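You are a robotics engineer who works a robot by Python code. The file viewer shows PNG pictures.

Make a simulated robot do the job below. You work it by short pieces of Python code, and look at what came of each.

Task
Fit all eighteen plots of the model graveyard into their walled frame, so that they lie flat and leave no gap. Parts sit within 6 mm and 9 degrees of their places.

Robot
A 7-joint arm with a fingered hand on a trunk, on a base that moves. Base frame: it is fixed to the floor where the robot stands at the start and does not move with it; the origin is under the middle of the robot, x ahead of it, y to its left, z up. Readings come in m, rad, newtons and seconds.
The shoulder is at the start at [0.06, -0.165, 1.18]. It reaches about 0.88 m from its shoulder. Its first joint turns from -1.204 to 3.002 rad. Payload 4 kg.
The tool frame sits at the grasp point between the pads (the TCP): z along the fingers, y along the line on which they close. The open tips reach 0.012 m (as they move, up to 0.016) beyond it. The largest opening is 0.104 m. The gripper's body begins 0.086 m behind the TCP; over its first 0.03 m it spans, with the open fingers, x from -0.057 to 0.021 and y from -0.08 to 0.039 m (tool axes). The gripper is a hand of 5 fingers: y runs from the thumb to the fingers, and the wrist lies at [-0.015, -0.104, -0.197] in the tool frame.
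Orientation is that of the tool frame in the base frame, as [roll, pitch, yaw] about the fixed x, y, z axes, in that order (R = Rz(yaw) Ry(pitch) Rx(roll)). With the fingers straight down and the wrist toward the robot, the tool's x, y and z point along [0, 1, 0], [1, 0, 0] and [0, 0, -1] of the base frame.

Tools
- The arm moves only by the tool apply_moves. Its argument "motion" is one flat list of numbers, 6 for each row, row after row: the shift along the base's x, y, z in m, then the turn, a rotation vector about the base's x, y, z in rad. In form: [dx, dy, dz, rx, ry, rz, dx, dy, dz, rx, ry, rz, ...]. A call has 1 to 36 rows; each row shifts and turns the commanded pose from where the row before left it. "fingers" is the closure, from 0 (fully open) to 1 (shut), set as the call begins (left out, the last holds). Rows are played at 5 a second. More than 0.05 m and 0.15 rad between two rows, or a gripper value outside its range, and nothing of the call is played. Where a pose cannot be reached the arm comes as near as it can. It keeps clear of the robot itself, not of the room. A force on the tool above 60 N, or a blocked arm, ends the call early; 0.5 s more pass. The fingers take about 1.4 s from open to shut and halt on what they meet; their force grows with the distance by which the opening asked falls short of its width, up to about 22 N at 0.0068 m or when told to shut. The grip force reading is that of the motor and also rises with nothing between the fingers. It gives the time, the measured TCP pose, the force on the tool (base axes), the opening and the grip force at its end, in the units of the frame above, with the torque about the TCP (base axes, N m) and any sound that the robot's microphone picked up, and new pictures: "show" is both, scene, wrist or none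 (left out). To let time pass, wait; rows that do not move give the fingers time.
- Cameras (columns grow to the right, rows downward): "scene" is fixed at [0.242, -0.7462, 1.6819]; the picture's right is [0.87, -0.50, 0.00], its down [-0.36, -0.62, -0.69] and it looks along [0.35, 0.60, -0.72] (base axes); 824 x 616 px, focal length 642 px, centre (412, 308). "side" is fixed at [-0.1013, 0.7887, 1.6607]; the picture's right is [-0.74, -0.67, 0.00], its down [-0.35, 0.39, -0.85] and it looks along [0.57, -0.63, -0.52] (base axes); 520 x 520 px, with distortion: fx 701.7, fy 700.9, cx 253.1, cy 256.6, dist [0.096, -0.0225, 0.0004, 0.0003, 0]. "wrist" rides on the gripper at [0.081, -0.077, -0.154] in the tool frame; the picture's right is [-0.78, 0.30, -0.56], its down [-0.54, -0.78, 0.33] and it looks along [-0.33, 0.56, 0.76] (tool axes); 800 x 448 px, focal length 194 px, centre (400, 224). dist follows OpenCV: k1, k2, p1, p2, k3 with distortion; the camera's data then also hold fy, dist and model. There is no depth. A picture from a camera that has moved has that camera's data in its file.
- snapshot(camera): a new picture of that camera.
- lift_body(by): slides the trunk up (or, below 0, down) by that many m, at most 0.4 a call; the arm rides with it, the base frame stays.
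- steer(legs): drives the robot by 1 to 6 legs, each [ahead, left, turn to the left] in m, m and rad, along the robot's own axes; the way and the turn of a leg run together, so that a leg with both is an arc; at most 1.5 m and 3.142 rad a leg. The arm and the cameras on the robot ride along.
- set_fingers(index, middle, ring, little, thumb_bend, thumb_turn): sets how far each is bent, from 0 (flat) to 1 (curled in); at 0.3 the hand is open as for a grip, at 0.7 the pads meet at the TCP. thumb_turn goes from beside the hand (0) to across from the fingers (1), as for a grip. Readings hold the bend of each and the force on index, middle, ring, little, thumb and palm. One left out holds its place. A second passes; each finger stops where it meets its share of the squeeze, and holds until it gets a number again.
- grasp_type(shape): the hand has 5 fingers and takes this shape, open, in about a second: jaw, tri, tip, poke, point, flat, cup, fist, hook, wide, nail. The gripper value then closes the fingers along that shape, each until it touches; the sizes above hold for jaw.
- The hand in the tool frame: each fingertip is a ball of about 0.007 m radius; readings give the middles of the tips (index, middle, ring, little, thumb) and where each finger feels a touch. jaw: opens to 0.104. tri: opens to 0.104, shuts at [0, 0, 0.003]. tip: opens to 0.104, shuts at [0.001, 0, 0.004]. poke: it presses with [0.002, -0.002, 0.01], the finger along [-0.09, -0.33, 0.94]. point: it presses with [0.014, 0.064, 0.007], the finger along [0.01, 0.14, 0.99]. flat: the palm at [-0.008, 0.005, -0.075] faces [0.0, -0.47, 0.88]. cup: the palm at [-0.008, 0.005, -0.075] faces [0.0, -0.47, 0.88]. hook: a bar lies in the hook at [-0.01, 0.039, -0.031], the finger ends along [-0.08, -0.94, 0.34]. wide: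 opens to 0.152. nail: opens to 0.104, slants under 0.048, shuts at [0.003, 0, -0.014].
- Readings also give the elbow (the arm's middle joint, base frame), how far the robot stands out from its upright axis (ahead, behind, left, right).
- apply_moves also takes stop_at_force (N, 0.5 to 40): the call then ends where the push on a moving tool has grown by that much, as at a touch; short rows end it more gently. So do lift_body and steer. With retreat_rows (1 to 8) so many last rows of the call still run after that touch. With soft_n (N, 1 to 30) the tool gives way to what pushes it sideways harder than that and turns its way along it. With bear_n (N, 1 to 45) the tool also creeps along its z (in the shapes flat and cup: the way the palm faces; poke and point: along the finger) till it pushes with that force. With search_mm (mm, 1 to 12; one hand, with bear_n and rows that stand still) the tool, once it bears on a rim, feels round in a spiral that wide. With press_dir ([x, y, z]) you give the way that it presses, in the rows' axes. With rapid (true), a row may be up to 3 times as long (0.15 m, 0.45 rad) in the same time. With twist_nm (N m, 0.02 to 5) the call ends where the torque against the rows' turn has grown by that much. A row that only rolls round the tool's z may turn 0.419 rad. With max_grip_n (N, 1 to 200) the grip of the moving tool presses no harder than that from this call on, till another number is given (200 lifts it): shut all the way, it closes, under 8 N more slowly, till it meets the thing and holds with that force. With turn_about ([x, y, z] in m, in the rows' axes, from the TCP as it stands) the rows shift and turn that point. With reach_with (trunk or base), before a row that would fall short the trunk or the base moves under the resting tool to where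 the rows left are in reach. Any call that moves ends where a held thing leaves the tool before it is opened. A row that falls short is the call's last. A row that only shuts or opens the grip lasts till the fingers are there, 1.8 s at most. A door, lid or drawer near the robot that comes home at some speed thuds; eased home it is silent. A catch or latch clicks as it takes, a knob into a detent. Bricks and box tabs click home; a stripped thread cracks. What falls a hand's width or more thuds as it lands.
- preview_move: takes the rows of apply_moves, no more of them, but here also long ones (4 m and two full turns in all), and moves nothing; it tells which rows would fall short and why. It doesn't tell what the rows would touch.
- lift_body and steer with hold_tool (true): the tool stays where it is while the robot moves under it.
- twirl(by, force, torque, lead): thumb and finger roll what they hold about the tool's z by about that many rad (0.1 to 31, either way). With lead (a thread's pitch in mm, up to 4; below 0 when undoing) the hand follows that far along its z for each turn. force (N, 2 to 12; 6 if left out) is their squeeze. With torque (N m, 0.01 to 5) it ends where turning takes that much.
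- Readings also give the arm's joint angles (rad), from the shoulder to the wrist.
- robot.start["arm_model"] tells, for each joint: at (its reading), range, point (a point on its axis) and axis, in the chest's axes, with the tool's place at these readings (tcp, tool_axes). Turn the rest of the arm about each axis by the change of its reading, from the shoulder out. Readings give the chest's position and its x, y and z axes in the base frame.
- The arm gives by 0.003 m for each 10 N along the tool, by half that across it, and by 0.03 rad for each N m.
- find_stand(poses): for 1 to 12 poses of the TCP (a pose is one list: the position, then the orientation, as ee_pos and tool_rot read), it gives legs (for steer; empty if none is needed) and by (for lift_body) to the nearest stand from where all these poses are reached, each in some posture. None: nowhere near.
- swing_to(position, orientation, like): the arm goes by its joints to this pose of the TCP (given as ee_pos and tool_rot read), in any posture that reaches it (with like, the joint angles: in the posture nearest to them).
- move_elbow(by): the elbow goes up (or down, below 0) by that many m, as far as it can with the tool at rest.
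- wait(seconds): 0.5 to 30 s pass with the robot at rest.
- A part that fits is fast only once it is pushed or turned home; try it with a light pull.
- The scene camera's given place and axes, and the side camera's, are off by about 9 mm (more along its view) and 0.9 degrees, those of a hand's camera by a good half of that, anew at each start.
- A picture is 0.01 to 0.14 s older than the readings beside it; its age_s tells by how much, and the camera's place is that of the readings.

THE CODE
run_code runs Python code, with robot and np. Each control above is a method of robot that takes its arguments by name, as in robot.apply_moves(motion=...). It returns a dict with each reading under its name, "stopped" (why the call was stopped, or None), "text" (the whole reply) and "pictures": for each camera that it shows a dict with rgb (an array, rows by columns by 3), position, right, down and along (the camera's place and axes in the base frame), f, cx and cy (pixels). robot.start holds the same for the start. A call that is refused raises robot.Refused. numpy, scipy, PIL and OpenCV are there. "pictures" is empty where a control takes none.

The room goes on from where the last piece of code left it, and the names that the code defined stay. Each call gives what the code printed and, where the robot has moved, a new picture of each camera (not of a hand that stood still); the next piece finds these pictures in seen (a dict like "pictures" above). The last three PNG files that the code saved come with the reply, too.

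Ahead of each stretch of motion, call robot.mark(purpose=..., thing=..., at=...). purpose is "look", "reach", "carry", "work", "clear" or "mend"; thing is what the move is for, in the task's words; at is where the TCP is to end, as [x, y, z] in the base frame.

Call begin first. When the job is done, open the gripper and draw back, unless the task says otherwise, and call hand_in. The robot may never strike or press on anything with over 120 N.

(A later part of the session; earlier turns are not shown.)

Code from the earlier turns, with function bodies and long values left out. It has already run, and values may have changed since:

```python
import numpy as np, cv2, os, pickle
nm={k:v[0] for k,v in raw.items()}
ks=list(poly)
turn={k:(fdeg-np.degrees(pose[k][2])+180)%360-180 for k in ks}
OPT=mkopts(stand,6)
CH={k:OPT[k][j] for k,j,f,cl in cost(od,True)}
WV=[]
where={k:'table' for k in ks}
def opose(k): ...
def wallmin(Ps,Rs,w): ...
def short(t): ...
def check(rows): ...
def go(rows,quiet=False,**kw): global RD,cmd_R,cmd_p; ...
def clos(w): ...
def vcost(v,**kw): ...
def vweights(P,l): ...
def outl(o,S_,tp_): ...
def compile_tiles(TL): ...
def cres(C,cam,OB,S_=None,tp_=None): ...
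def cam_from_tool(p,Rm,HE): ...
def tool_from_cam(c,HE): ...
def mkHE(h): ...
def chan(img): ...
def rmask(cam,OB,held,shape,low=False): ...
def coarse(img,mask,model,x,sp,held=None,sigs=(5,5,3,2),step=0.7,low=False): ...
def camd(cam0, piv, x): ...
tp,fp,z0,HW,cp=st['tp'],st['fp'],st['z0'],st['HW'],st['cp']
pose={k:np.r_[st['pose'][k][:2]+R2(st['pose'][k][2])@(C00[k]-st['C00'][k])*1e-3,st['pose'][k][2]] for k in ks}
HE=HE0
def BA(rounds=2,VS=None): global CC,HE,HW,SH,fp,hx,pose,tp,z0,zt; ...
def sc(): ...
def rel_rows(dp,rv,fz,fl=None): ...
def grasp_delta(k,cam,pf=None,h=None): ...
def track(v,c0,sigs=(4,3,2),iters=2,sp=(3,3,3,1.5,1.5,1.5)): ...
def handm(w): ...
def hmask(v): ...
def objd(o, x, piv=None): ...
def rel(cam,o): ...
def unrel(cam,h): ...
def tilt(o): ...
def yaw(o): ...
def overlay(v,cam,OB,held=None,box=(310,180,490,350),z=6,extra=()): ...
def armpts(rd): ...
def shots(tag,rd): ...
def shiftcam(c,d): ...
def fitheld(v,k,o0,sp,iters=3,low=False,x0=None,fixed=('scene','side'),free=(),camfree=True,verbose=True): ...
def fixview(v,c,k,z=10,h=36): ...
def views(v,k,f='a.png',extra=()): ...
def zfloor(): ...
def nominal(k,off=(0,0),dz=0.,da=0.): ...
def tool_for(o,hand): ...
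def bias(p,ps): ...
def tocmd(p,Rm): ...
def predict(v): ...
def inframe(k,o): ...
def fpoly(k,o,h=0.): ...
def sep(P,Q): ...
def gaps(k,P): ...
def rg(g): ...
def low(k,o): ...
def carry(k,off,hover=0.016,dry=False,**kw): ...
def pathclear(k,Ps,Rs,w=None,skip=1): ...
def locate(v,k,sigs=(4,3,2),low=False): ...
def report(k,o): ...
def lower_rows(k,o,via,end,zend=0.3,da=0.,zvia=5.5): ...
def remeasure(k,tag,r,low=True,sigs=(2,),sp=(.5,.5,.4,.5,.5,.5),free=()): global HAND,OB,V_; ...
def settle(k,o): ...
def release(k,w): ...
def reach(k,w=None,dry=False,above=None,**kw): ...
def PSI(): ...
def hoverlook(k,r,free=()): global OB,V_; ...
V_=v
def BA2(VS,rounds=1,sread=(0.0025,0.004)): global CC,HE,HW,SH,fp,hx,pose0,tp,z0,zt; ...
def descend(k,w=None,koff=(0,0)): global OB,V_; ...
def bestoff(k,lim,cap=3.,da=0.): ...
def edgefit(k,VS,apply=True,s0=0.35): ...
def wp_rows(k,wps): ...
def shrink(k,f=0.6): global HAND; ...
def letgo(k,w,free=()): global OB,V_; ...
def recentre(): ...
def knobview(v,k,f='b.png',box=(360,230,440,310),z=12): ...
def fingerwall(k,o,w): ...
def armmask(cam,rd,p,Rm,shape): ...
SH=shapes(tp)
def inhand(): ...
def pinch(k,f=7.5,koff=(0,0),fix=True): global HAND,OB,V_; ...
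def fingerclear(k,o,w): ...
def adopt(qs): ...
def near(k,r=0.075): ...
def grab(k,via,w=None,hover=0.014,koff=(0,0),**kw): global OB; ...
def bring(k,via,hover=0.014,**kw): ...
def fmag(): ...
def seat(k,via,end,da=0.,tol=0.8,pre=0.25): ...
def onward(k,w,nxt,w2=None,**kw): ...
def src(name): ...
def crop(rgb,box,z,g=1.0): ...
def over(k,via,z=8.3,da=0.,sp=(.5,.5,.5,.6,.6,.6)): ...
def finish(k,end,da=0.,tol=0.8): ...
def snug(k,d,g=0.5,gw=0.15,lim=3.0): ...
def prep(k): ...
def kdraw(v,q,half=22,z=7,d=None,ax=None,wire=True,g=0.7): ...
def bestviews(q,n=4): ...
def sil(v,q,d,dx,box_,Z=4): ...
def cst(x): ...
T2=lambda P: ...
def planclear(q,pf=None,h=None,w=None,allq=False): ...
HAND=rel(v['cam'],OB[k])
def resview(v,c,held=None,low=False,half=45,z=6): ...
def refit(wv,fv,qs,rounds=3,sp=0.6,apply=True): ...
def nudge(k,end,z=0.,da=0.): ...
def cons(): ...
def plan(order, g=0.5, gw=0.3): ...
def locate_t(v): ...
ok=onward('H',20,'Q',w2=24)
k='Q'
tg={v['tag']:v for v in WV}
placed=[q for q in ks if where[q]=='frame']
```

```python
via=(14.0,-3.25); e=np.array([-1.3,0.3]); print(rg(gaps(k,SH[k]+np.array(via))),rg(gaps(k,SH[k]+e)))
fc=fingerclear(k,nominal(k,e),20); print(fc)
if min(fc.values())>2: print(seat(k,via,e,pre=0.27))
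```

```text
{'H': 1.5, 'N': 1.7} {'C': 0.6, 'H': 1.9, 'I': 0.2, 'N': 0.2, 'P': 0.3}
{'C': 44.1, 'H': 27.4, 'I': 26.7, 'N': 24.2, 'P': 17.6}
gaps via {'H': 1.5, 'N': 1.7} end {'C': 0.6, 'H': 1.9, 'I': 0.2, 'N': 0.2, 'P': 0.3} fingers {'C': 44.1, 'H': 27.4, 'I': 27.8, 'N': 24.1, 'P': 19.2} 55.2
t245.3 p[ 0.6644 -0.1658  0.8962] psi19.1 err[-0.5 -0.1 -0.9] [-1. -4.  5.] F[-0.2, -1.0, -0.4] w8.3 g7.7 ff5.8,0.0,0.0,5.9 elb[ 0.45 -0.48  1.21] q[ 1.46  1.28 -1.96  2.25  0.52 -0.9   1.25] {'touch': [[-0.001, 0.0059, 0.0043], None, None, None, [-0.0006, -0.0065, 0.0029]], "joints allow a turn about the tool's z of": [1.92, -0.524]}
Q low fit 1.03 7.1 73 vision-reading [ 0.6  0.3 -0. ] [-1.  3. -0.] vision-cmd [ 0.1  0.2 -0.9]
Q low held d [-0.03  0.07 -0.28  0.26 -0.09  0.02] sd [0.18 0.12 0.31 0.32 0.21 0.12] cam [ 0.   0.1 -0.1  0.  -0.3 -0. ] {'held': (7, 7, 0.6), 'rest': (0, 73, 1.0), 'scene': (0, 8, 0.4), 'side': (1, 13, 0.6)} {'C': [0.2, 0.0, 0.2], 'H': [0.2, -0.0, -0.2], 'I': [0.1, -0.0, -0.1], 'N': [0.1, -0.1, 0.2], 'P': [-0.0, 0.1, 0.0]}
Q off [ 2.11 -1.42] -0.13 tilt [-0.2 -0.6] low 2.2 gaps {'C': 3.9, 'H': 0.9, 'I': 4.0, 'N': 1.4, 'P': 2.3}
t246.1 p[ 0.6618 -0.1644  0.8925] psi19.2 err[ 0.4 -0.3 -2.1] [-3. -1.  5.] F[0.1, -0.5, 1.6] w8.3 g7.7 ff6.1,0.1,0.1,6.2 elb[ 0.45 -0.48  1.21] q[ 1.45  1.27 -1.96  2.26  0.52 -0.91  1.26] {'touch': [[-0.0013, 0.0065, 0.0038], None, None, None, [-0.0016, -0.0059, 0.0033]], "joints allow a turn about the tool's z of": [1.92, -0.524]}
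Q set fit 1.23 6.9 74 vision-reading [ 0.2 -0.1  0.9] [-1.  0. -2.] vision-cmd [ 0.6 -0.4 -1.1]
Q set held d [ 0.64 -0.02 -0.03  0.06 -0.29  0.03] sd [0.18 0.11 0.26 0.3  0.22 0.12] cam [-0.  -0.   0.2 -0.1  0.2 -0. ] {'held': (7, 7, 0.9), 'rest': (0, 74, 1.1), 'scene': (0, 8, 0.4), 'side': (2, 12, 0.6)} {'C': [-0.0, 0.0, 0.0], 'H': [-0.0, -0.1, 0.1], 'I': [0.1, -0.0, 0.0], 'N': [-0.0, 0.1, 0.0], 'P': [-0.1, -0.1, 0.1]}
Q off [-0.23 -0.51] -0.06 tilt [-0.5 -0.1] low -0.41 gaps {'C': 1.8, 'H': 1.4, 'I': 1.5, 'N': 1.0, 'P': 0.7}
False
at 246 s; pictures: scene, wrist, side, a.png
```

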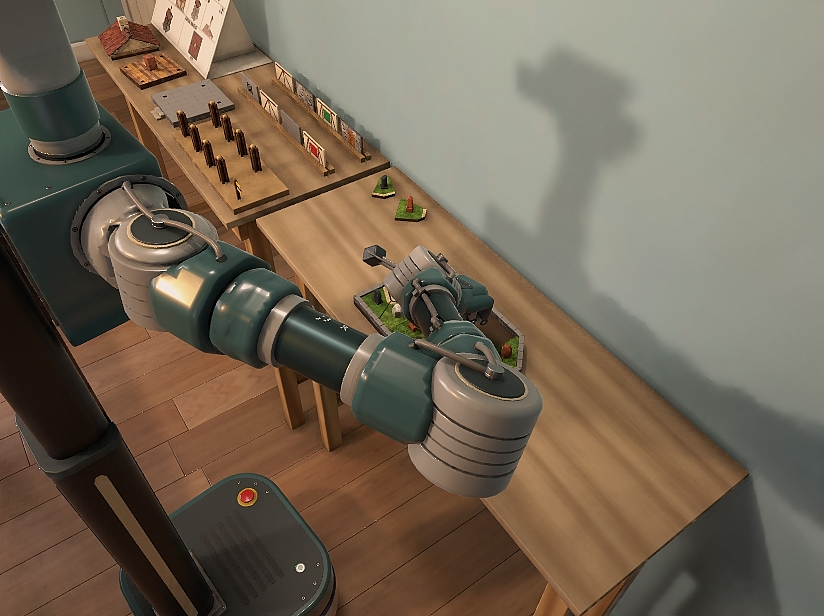

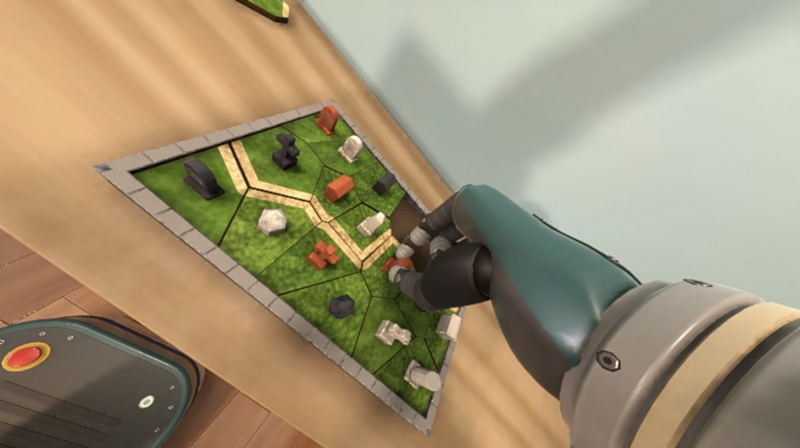

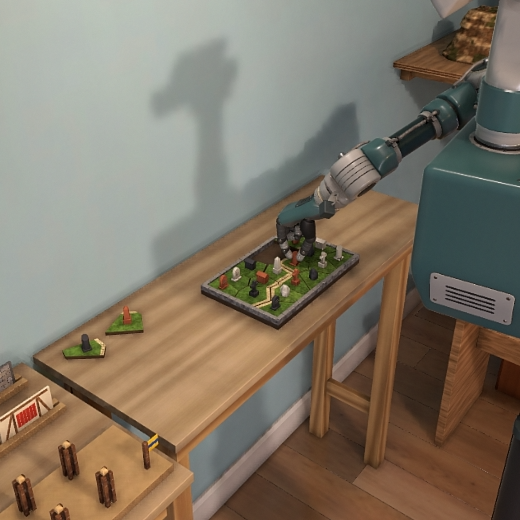

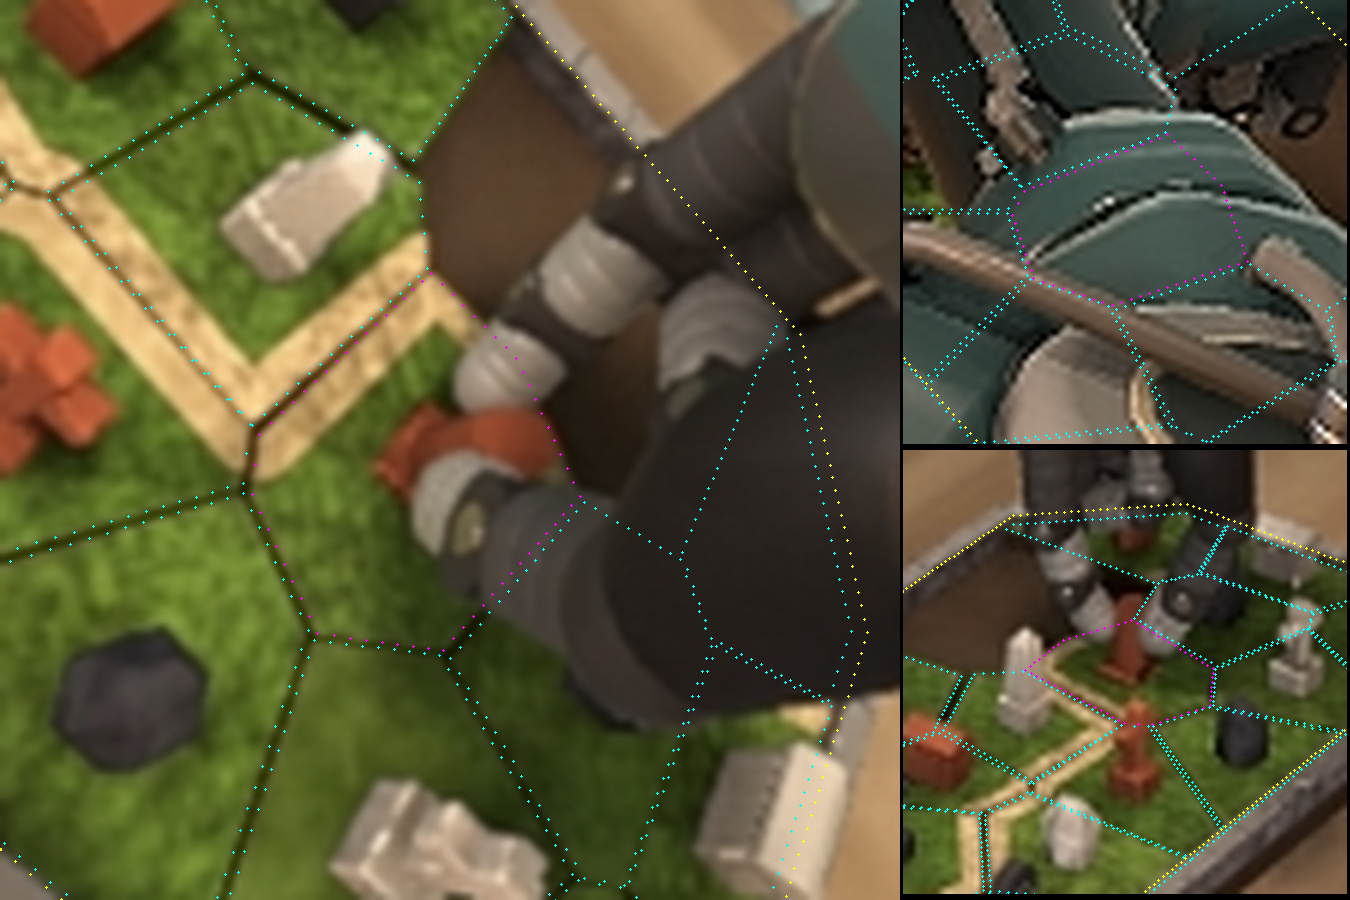

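```python
def home(k,t1,t2,z1=0.9,z2=0.3,da=0.):
    robot.mark(purpose='work',thing='plot with the '+nm[k],at=[float(a) for a in tool_for(nominal(k,t1),HAND)[0]])
    nr=near(k); r=go(wp_rows(k,[(t1,z1,da),(t2,z2,da)])); o=remeasure(k,'home',r,sigs=None,sp=(.6,.6,.3,.4,.4,.5),free=nr); adopt(nr); views(V_,k); print({q:inframe(q,opose(q)) for q in nr}); return o
o=home('Q',(-1.9,0.9),(-2.5,1.3))
```

```text
t247.4 p[ 0.6607 -0.1633  0.8937] psi19.2 err[ 1.5 -0.8 -1.3] [ -4. -10.   4.] F[2.7, -0.1, 2.4] w8.3 g7.1 ff6.9,0.1,0.0,5.3 elb[ 0.45 -0.48  1.21] q[ 1.45  1.27 -1.96  2.26  0.51 -0.92  1.27] {'touch': [[-0.0005, 0.0056, 0.0043], None, None, None, [-0.0009, -0.006, 0.0019]], "joints allow a turn about the tool's z of": [1.92, -0.524]}
Q home fit 1.52 7.7 73 vision-reading [-0.4  0.2  0.4] [ 1.  1. -2.] vision-cmd [ 1.1 -0.6 -0.9]
Q home held d [ 0.88 -0.2  -0.04  0.09  0.08 -0.19] sd [0.19 0.12 0.27 0.31 0.22 0.13] cam [-0.   0.3 -0.2 -0.1  0.   0.1] {'held': (7, 7, 0.8), 'rest': (0, 73, 1.1), 'scene': (0, 5, 0.4), 'side': (1, 12, 0.6)} {'C': [-0.1, -0.0, -0.0], 'H': [0.1, -0.2, -0.1], 'I': [0.1, -0.0, 0.0], 'N': [-0.0, 0.4, 0.2], 'P': [-0.0, -0.0, -0.2]}
Q off [-0.97  0.87] -0.44 tilt [-0.4 -0.2] low 0.14 gaps {'C': 0.2, 'H': 2.5, 'I': 0.1, 'N': -0.0, 'P': 0.9}
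{'C': (array([0.23, 0.64]), 0.08), 'H': (array([-0.19, -1.17]), 0.29), 'I': (array([0.28, 0.69]), 0.03), 'N': (array([-0.16,  0.07]), -0.7), 'P': (array([-0.25,  0.17]), 0.13)}
at 247 s; pictures: scene, wrist, side, a.png
```

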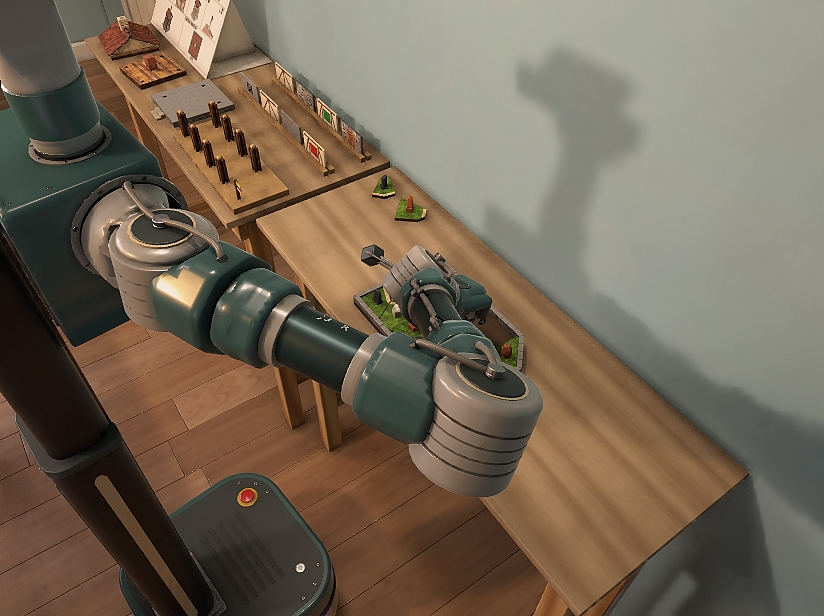

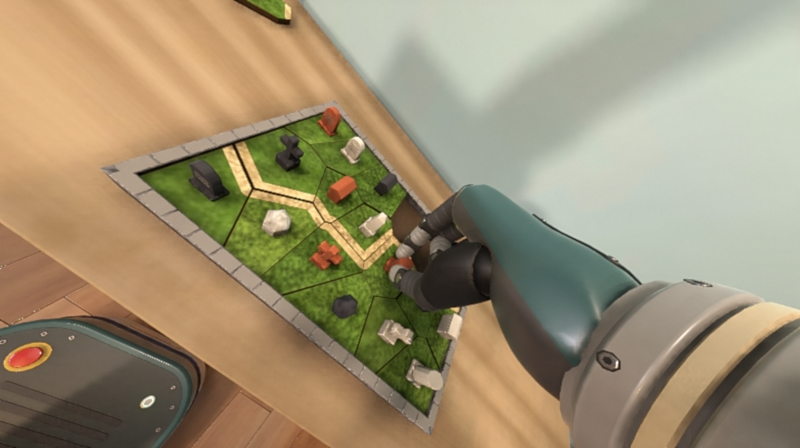

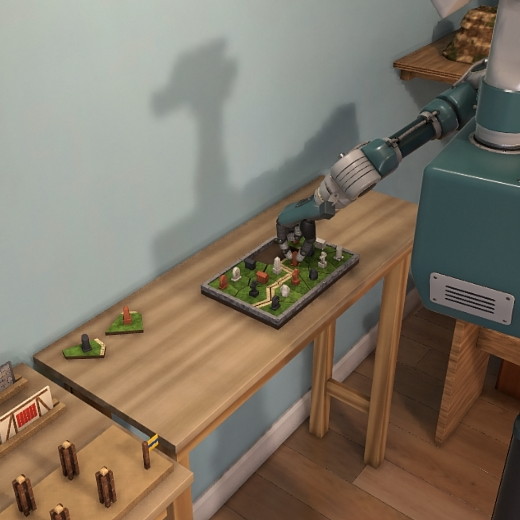

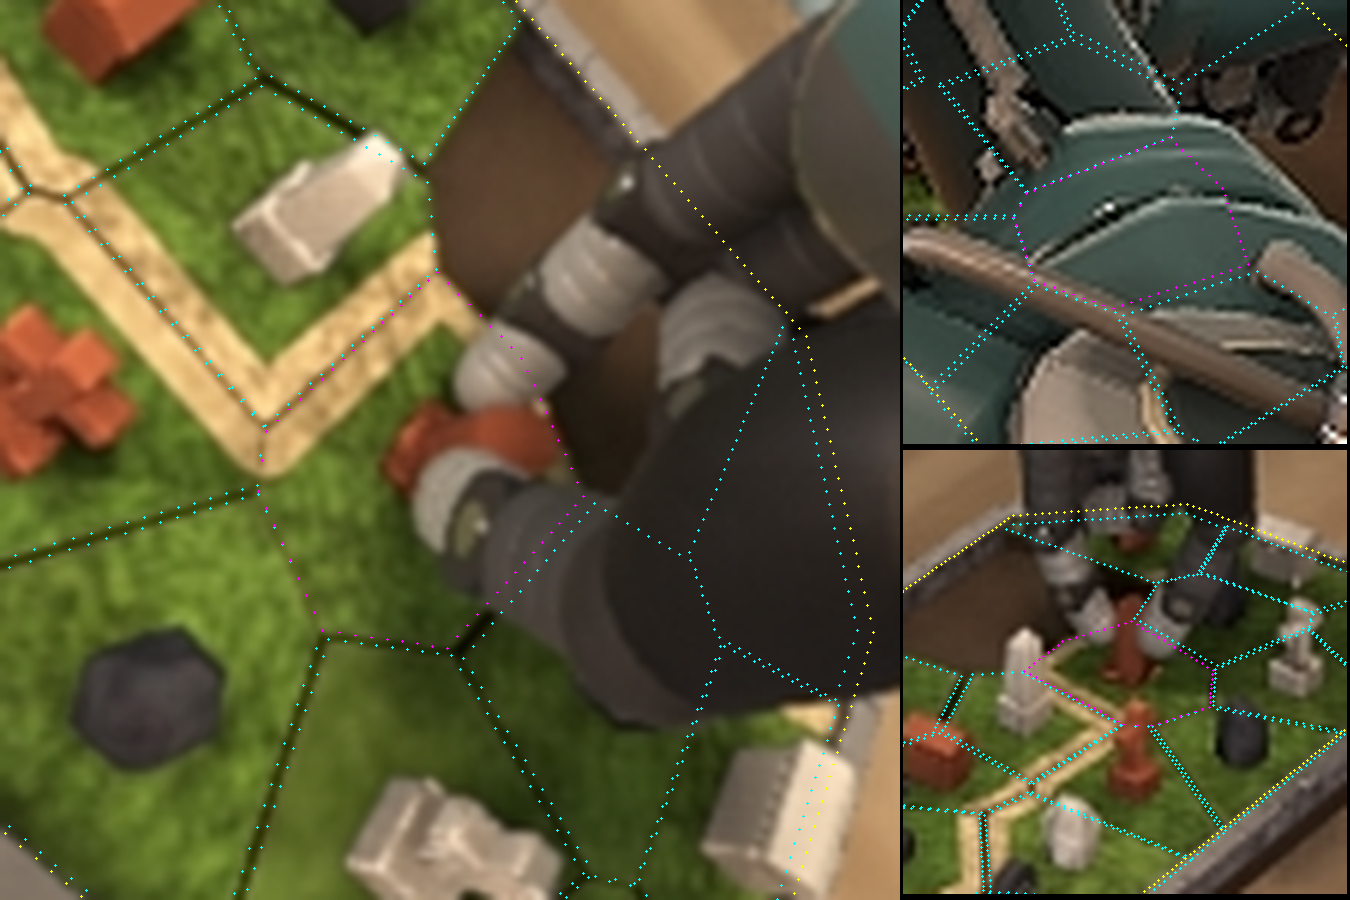

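```python
letgo('Q',22,near('Q')); k='B'
for pf in (-90,-98,-82,-180):
    old=dict(CH['B']); CH['B']['pf']=pf; CH['B']['pick']=49+pf+90; print(pf,end=' '); reach('B',w=22,dry=True); CH['B']=old
print([(o['pf'],round(o['pick']),round(o['wc']),round(float(o['pen']),1),{a:round(float(b)) for a,b in o['cl'].items() if b<20}) for o in OPT['B']])
print([(o['pf'],round(o['pick']),round(o['wc']),round(float(o['pen']),1),{a:round(float(b)) for a,b in o['cl'].items() if b<20}) for o in OPT['A']])
```

```text
t248.9 p[ 0.6596 -0.1622  0.8931] psi19.1 err[ 0.4  0.3 -1.9] [-1. -7.  1.] F[-0.7, -0.3, -0.4] w23.4 g0.0 ff0.0,0.1,0.0,0.2 elb[ 0.45 -0.48  1.21] q[ 1.45  1.27 -1.96  2.26  0.51 -0.92  1.27] {'mean force': [0.88, -0.16, 0.49], "joints allow a turn about the tool's z of": [1.92, -0.524]}
Q open fit 1.01 7.2 81 vision-reading [-0.5 -0.1  0.2] [-0.  2.  1.] vision-cmd [-0.   0.2 -1.7]
Q open held d [0. 0. 0. 0. 0. 0.] sd [1. 1. 1. 1. 1. 1.] cam [ 0.  -0.  -0.  -0.2 -0.3 -0. ] {'rest': (0, 80, 1.0), 'scene': (0, 6, 0.4), 'side': (0, 11, 0.5)} {'Q': [0.1, -0.4, 0.0], 'C': [-0.1, 0.0, -0.1], 'H': [0.1, 0.0, -0.4], 'I': [0.0, -0.0, 0.0], 'N': [-0.0, 0.1, -0.0], 'P': [-0.2, 0.0, 0.1]}
Q off [-0.81  0.52] -0.39 tilt [0. 0.] low 0.0 gaps {'C': 0.8, 'H': 2.5, 'I': 0.2, 'N': 0.8, 'P': 1.0}
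C off [0.13 0.69] -0.11 tilt [0. 0.] low 0.0 gaps {'w0': 0.8, 'F': 0.8, 'I': 1.2, 'K': 1.4, 'N': 0.6, 'Q': 0.8}
H off [-0.06 -1.13] -0.53 tilt [0. 0.] low 0.0 gaps {'E': 0.5, 'J': 0.6, 'O': 0.4, 'P': 1.6, 'Q': 2.5}
I off [0.33 0.69] 0.1 tilt [0. 0.] low 0.0 gaps {'w0': 1.1, 'C': 1.2, 'P': 1.4, 'Q': 0.2}
N off [-0.2   0.15] -0.74 tilt [0. 0.] low 0.0 gaps {'C': 0.6, 'F': 6.4, 'G': 2.9, 'K': 1.5, 'Q': 0.8}
P off [-0.43  0.21] 0.28 tilt [0. 0.] low 0.0 gaps {'w0': 0.2, 'H': 1.6, 'I': 1.4, 'O': 1.0, 'Q': 1.0}
-90 12 rows; wall 11 clear (12.9, 'Q') 
-98 12 rows; wall 13 clear (12.9, 'Q') 
-82 12 rows; wall 10 clear (12.8, 'Q') 
-180 13 rows; wall 36 clear (11.7, 'Q') 
[(-90, 49, 7, 1.9, {'A': 12})]
[(-75, -4, 27, 2.3, {'B': 14, 'E': 11}), (-60, 11, 23, 1.4, {'B': 19, 'E': 14}), (-45, 26, 14, 0.9, {'E': 17}), (-30, 41, 8, 1.5, {}), (-15, 56, 6, 2.4, {}), (0, 71, 6, 2.8, {}), (15, 86, 9, 3.0, {})]
at 249 s; pictures: scene, wrist, side, b.png
```

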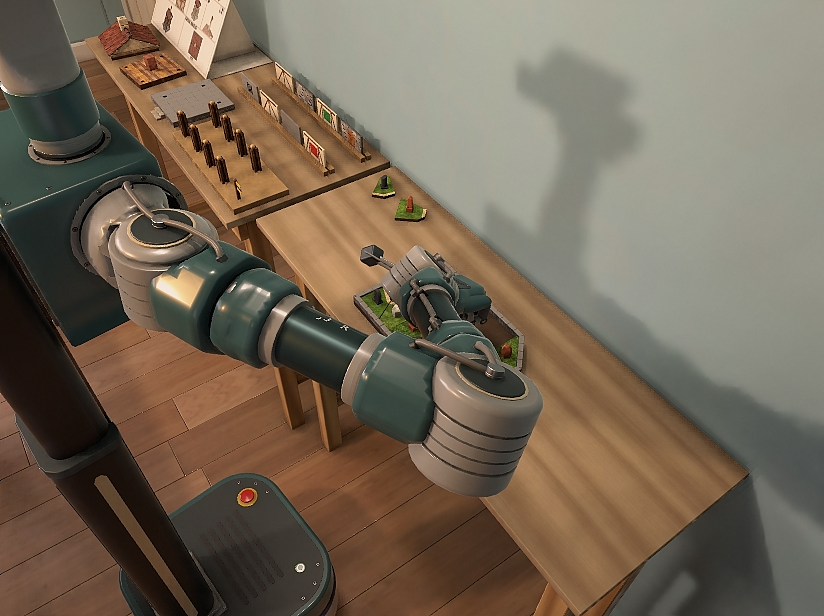

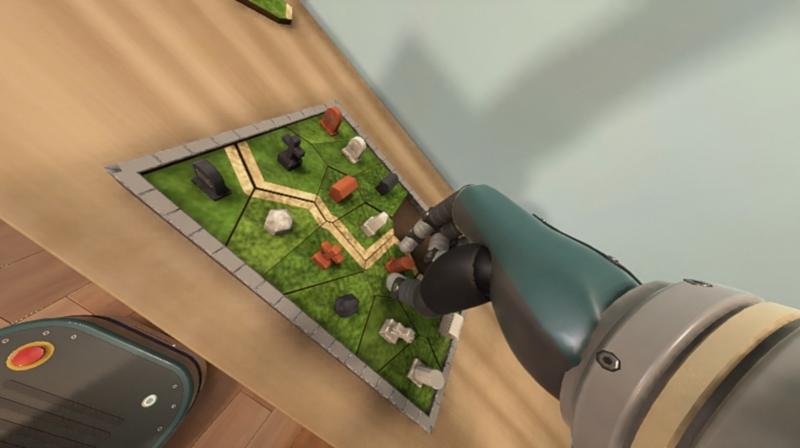

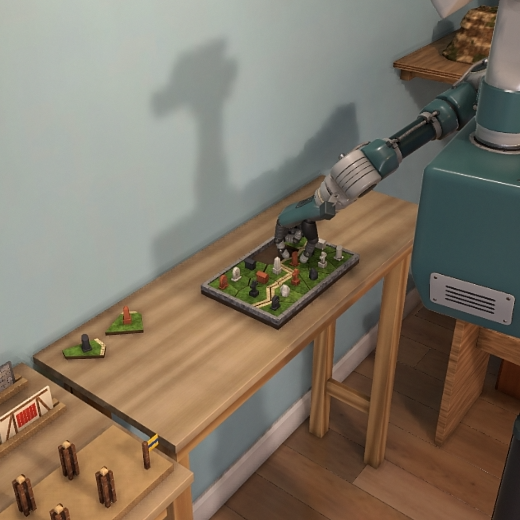

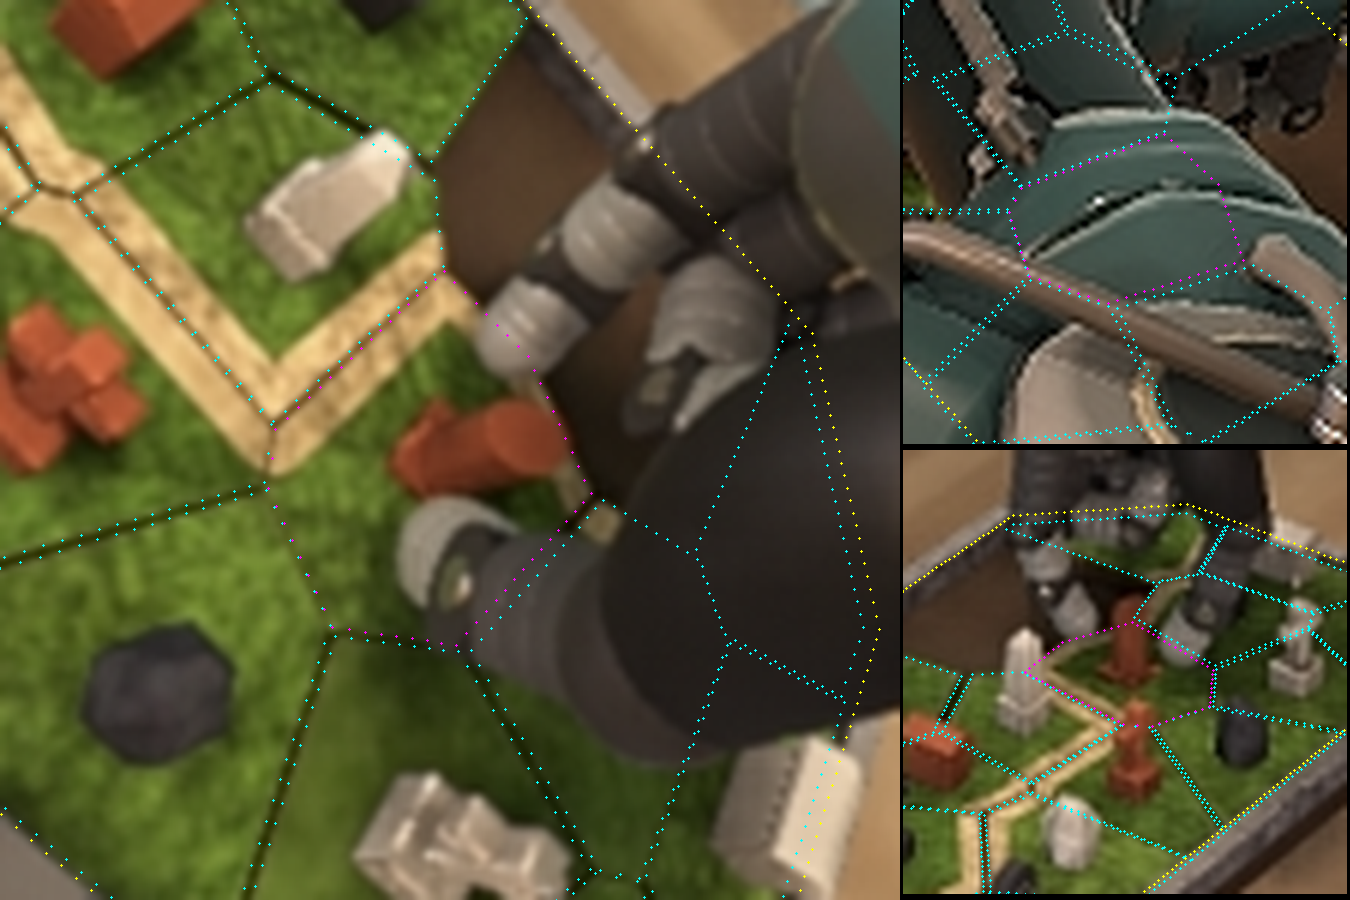

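```python
CH['B']['pf']=-93; CH['B']['pick']=46; turn['B']=np.degrees(fp[2])-93-46
p_keep=pose['B'].copy(); pose['B'][0]-=0.002
r=reach('B'); pose['B']=p_keep
if r: hoverlook('B',r); prep('B'); print('wall now',wallmin([tool_from_cam(V_['cam'],HE)[0]],[tool_from_cam(V_['cam'],HE)[1]],23)); print(bestoff(k,12))
```

```text
12 rows; wall 13 clear (13.3, 'Q') 
t251.8 p[0.7755 0.1769 0.9114] psi46.0 err[ 2.   0.2 -1.1] [-3. -1. -1.] F[-0.1, -1.6, 0.4] w22.7 g0.1 ff0.0,0.0,0.1,0.1 elb[ 0.61 -0.2   1.2 ] q[ 1.5   0.27 -1.83  1.39  1.1  -0.75  0.76] {"joints allow a turn about the tool's z of": [1.92, -1.396]}
B hover fit 0.88 5.4 15 vision-reading [0.2 0.4 0.6] [-3.  4. -1.] vision-cmd [ 2.2  0.6 -0.5]
B hover held d [0. 0. 0. 0. 0. 0.] sd [1. 1. 1. 1. 1. 1.] cam [ 0.4  0.   0.  -0.   0.1  0.5] {'rest': (0, 15, 0.9)} {'B': [0.4, -0.0, -0.0]}
to go [  0.    1.1 -26.8] [ 4. -3. -4.]
{'pf': -93, 'pick': 46, 'w': 9.7, 'h': 22, 'pen': np.float64(1.8538687481497629), 'cl': {'A': np.float64(12.03436972533716), 'E': np.float64(47.49263809307737), 'G': np.float64(27.55132161666313), 'H': np.float64(42.633435425516005), 'N': np.float64(43.30765415088698), 'Q': np.float64(32.731828408080084)}, 'wc': np.float64(7.204425927670247), 'd': (np.float64(0.5546912397410562), np.float64(0.4672252111403561))}
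3 ((-0.5, -0.5), {'w3': 1.2, 'G': 3.6, 'N': 1.3, 'Q': 1.4})
5 ((-0.5, -0.5), {'w3': 1.2, 'G': 3.6, 'N': 1.3, 'Q': 1.4})
8 ((-0.5, -0.5), {'w3': 1.2, 'G': 3.6, 'N': 1.3, 'Q': 1.4})
[[ 170.2 -199.5]
 [ 170.2 -131.6]
 [ 123.1 -135.9]
 [ 110.6 -148. ]
 [ 111.6 -171.3]] [ 144.54282577 -160.86494568]
wall now 10.325096856840702
((-0.5, -0.5), {'w3': 1.2, 'G': 3.6, 'N': 1.3, 'Q': 1.4})
at 252 s; pictures: scene, wrist, side, a.png, c.png
```

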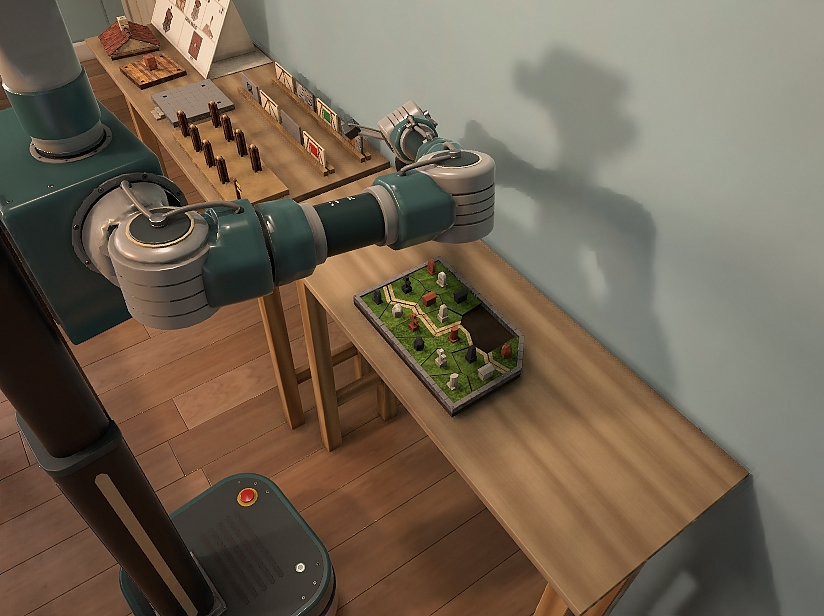

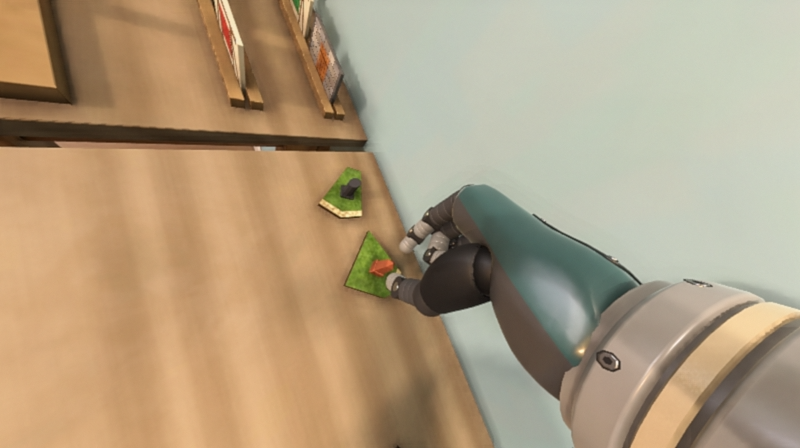

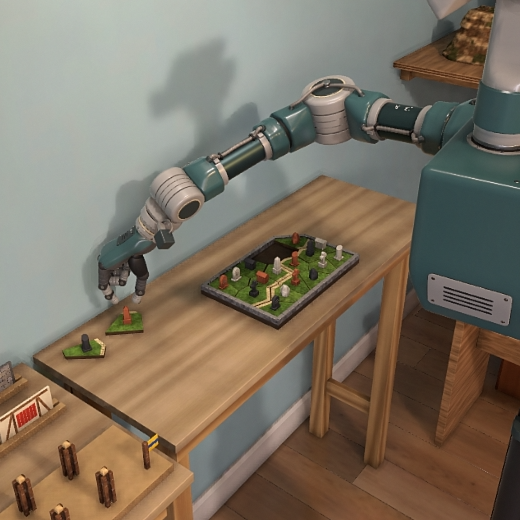

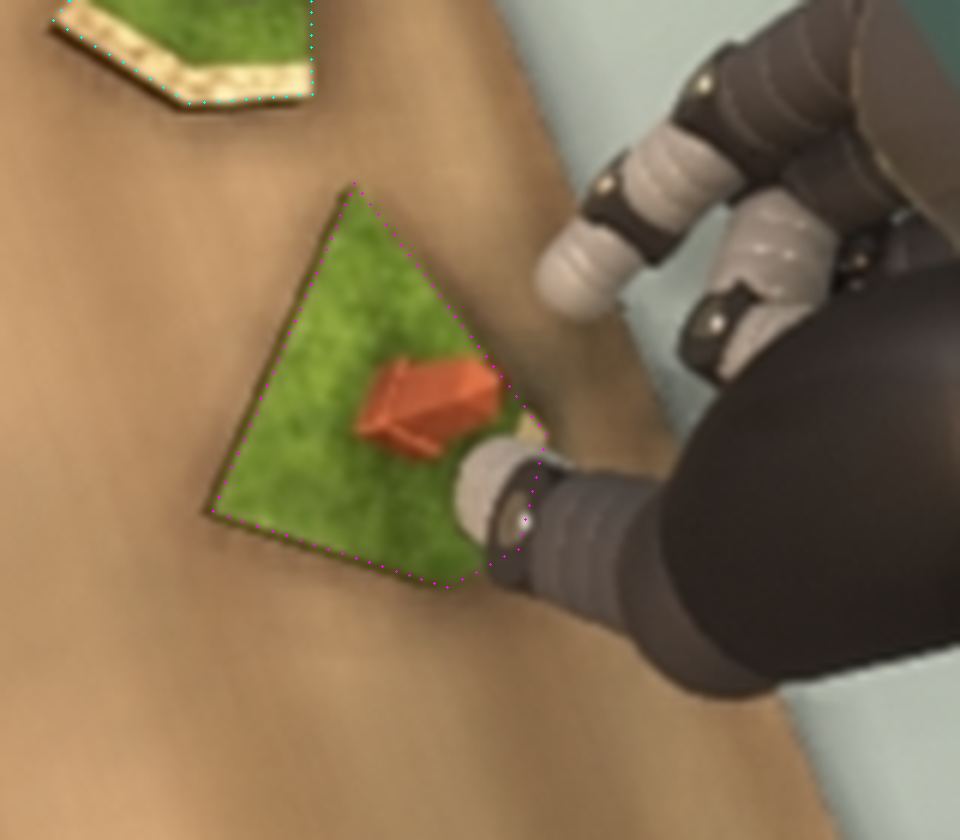

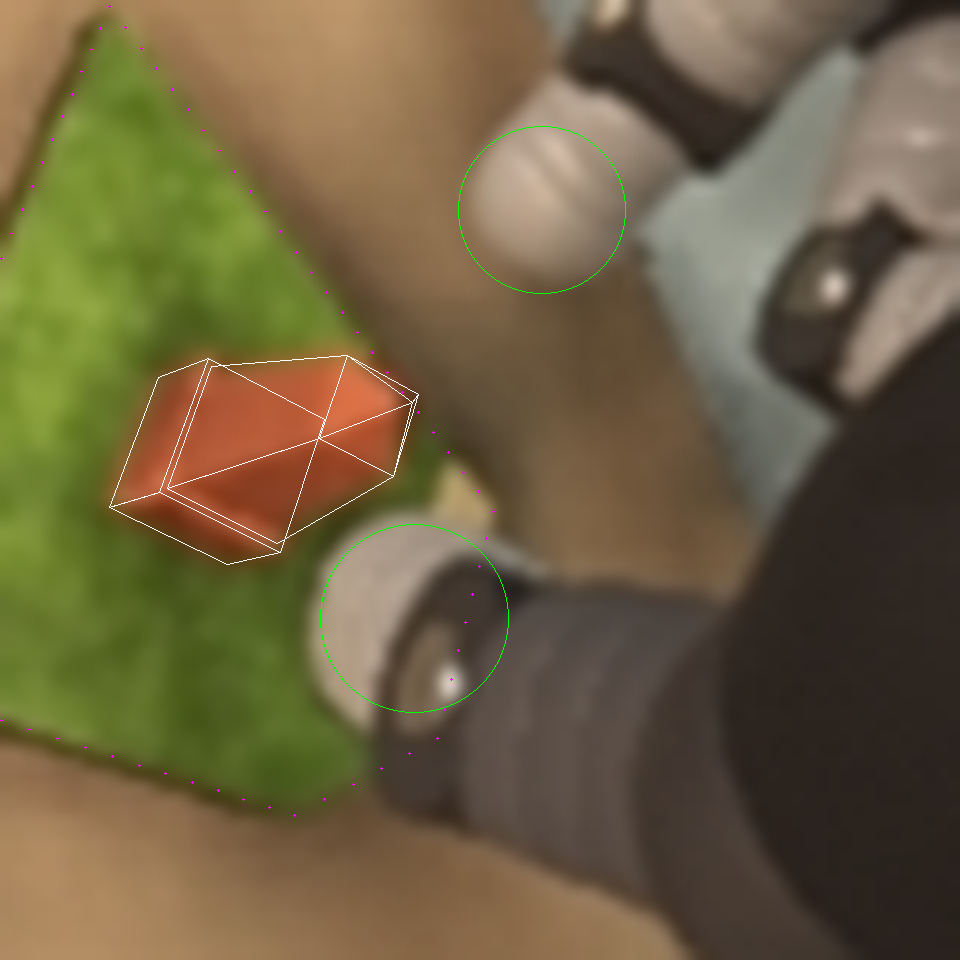

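```python
tg={v['tag']:v for v in WV}; placed=[q for q in ks if where[q]=='frame']
new=refit([(tg['Q open'],None,[])],[(tg['B hover'],'scene',[]),(tg['B hover'],'side',[])],list('CEGHINPQJ'),rounds=3,sp=0.5)
print(bestoff(k,3))
o=grab('B',(-1.8,-1.5),hover=0.0145)
```

```text
[1.0, 0.66, 0.64] -> [0.89, 0.53, 0.59]
[0.95, 0.55, 0.62] -> [0.93, 0.54, 0.62]
[0.96, 0.54, 0.63] -> [0.95, 0.54, 0.63]
C (array([0.13, 0.69]), -0.11) -> (array([0.17, 0.78]), -0.21)
E (array([0.16, 0.42]), -0.42) -> (array([-0.  ,  0.11]), -0.04)
G (array([1.01, 2.14]), 0.2) -> (array([0.99, 2.11]), 0.24)
H (array([-0.06, -1.13]), -0.53) -> (array([-0.04, -0.99]), -0.0)
I (array([0.33, 0.69]), 0.1) -> (array([0.59, 0.77]), 0.12)
N (array([-0.2 ,  0.15]), -0.74) -> (array([-0.17,  0.28]), -0.9)
P (array([-0.43,  0.21]), 0.28) -> (array([-0.34,  0.31]), 0.46)
Q (array([-0.81,  0.52]), -0.39) -> (array([-1.01,  0.63]), -1.01)
J (array([ 0.83, -0.67]), -0.11) -> (array([ 0.92, -1.01]), -0.44)
((-0.5, -0.5), {'w3': 1.2, 'G': 3.6, 'N': 1.3, 'Q': 1.4})
t252.9 p[0.7744 0.1761 0.8842] psi46.0 err[ 0.9 -1.7 -1.5] [ 0. -2.  3.] F[0.4, -0.1, 0.4] w22.7 g0.0 ff0.0,0.0,0.0,0.0 elb[ 0.61 -0.2   1.19] q[ 1.46  0.26 -1.87  1.36  1.05 -0.7   0.8 ] {"joints allow a turn about the tool's z of": [1.92, -1.396]}
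B down fit 0.78 5.3 13 vision-reading [0.4 2.3 0.1] [-6.  3. -0.] vision-cmd [ 1.2  0.6 -1.4]
left to go, tool axes [-1.   0.9 -1. ] [-1.  3. -2.]
B edges [ 0.01  0.02 -0.01  0.    0.01] pose [-0.06  0.02  0.01]
t254.6 p[0.7741 0.1762 0.8857] psi46.0 err[-0.7 -1.6 -1. ] [ 2. -6.  4.] F[0.4, 0.1, -0.3] w4.2 g7.9 ff7.2,0.1,0.1,7.3 elb[ 0.61 -0.19  1.19] q[ 1.46  0.26 -1.86  1.36  1.05 -0.7   0.8 ] {'mean force': [-0.06, 0.09, 0.16], 'touch': [[0.001, 0.0053, 0.0042], None, None, None, [0.0001, -0.0047, 0.0029]], "joints allow a turn about the tool's z of": [1.92, -1.396]}
B shut fit 0.66 5.7 7 vision-reading [0.6 2.4 1.6] [-15.   1.   3.] vision-cmd [-0.1  0.8  0.7]
B shut held d [-0.69 -0.32 -0.03 -0.46 -0.67  0.53] sd [0.28 0.21 0.33 0.29 0.3  0.12] cam [ 0.1  0.2 -0.5  0.2 -0.3 -0.2] {'held': (10, 10, 0.6), 'rest': (0, 7, 0.8), 'side': (6, 11, 0.6)} {}
tilt [-1.3  0.9] lowest corner over table -0.21 in hand [-0.3 -0.2 26. ] [0.0009, 0.0088, 0.0041] [0.0, -0.0106, 0.0029]
23 rows; wall 12 clear (22.1, 'Q') 
t260.3 p[ 0.7249 -0.1569  0.9103] psi-89.0 err[-0.4 -1.7 -2.7] [-0.  7.  3.] F[-0.2, 0.6, 0.0] w2.9 g7.8 ff7.2,0.0,0.0,7.3 elb[ 0.59 -0.32  1.23] q[ 1.6   0.64 -1.97  1.68  1.33 -1.8   2.81] {'touch': [[0.002, 0.0053, 0.0047], None, None, None, [0.0009, -0.0042, 0.0042]], "joints allow a turn about the tool's z of": [0.349, -2.269]}
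B over fit 1.24 7.4 37 vision-reading [-0.8  2.2 -0.2] [-7.  5.  3.] vision-cmd [-1.2  0.5 -3. ]
B over held d [ 0.94  1.12  1.34  0.65 -0.7  -0.53] sd [0.12 0.14 0.19 0.19 0.24 0.09] cam [-0.2 -0.1  0.1  0.2 -0.2 -0.4] {'held': (10, 10, 1.2), 'rest': (0, 37, 1.2), 'scene': (7, 26, 0.6), 'side': (6, 10, 0.5)} {'G': [-0.4, 0.3, -0.1], 'N': [-0.2, 0.2, -0.1], 'Q': [-0.0, 0.1, -0.1]}
B off [-0.99 -0.24] -0.62 tilt [-0.7 -1. ] low 12.79 gaps {'w3': 1.3, 'G': 3.0, 'N': 0.8, 'Q': 1.2}
[ 0.8 -1.3 24.8] {'G': (array([0.58, 2.45]), 0.03), 'N': (array([-0.38,  0.53]), -1.01), 'Q': (array([-1.01,  0.73]), -1.27)}
at 260 s; pictures: scene, wrist, side, c.png, a.png, b.png
```

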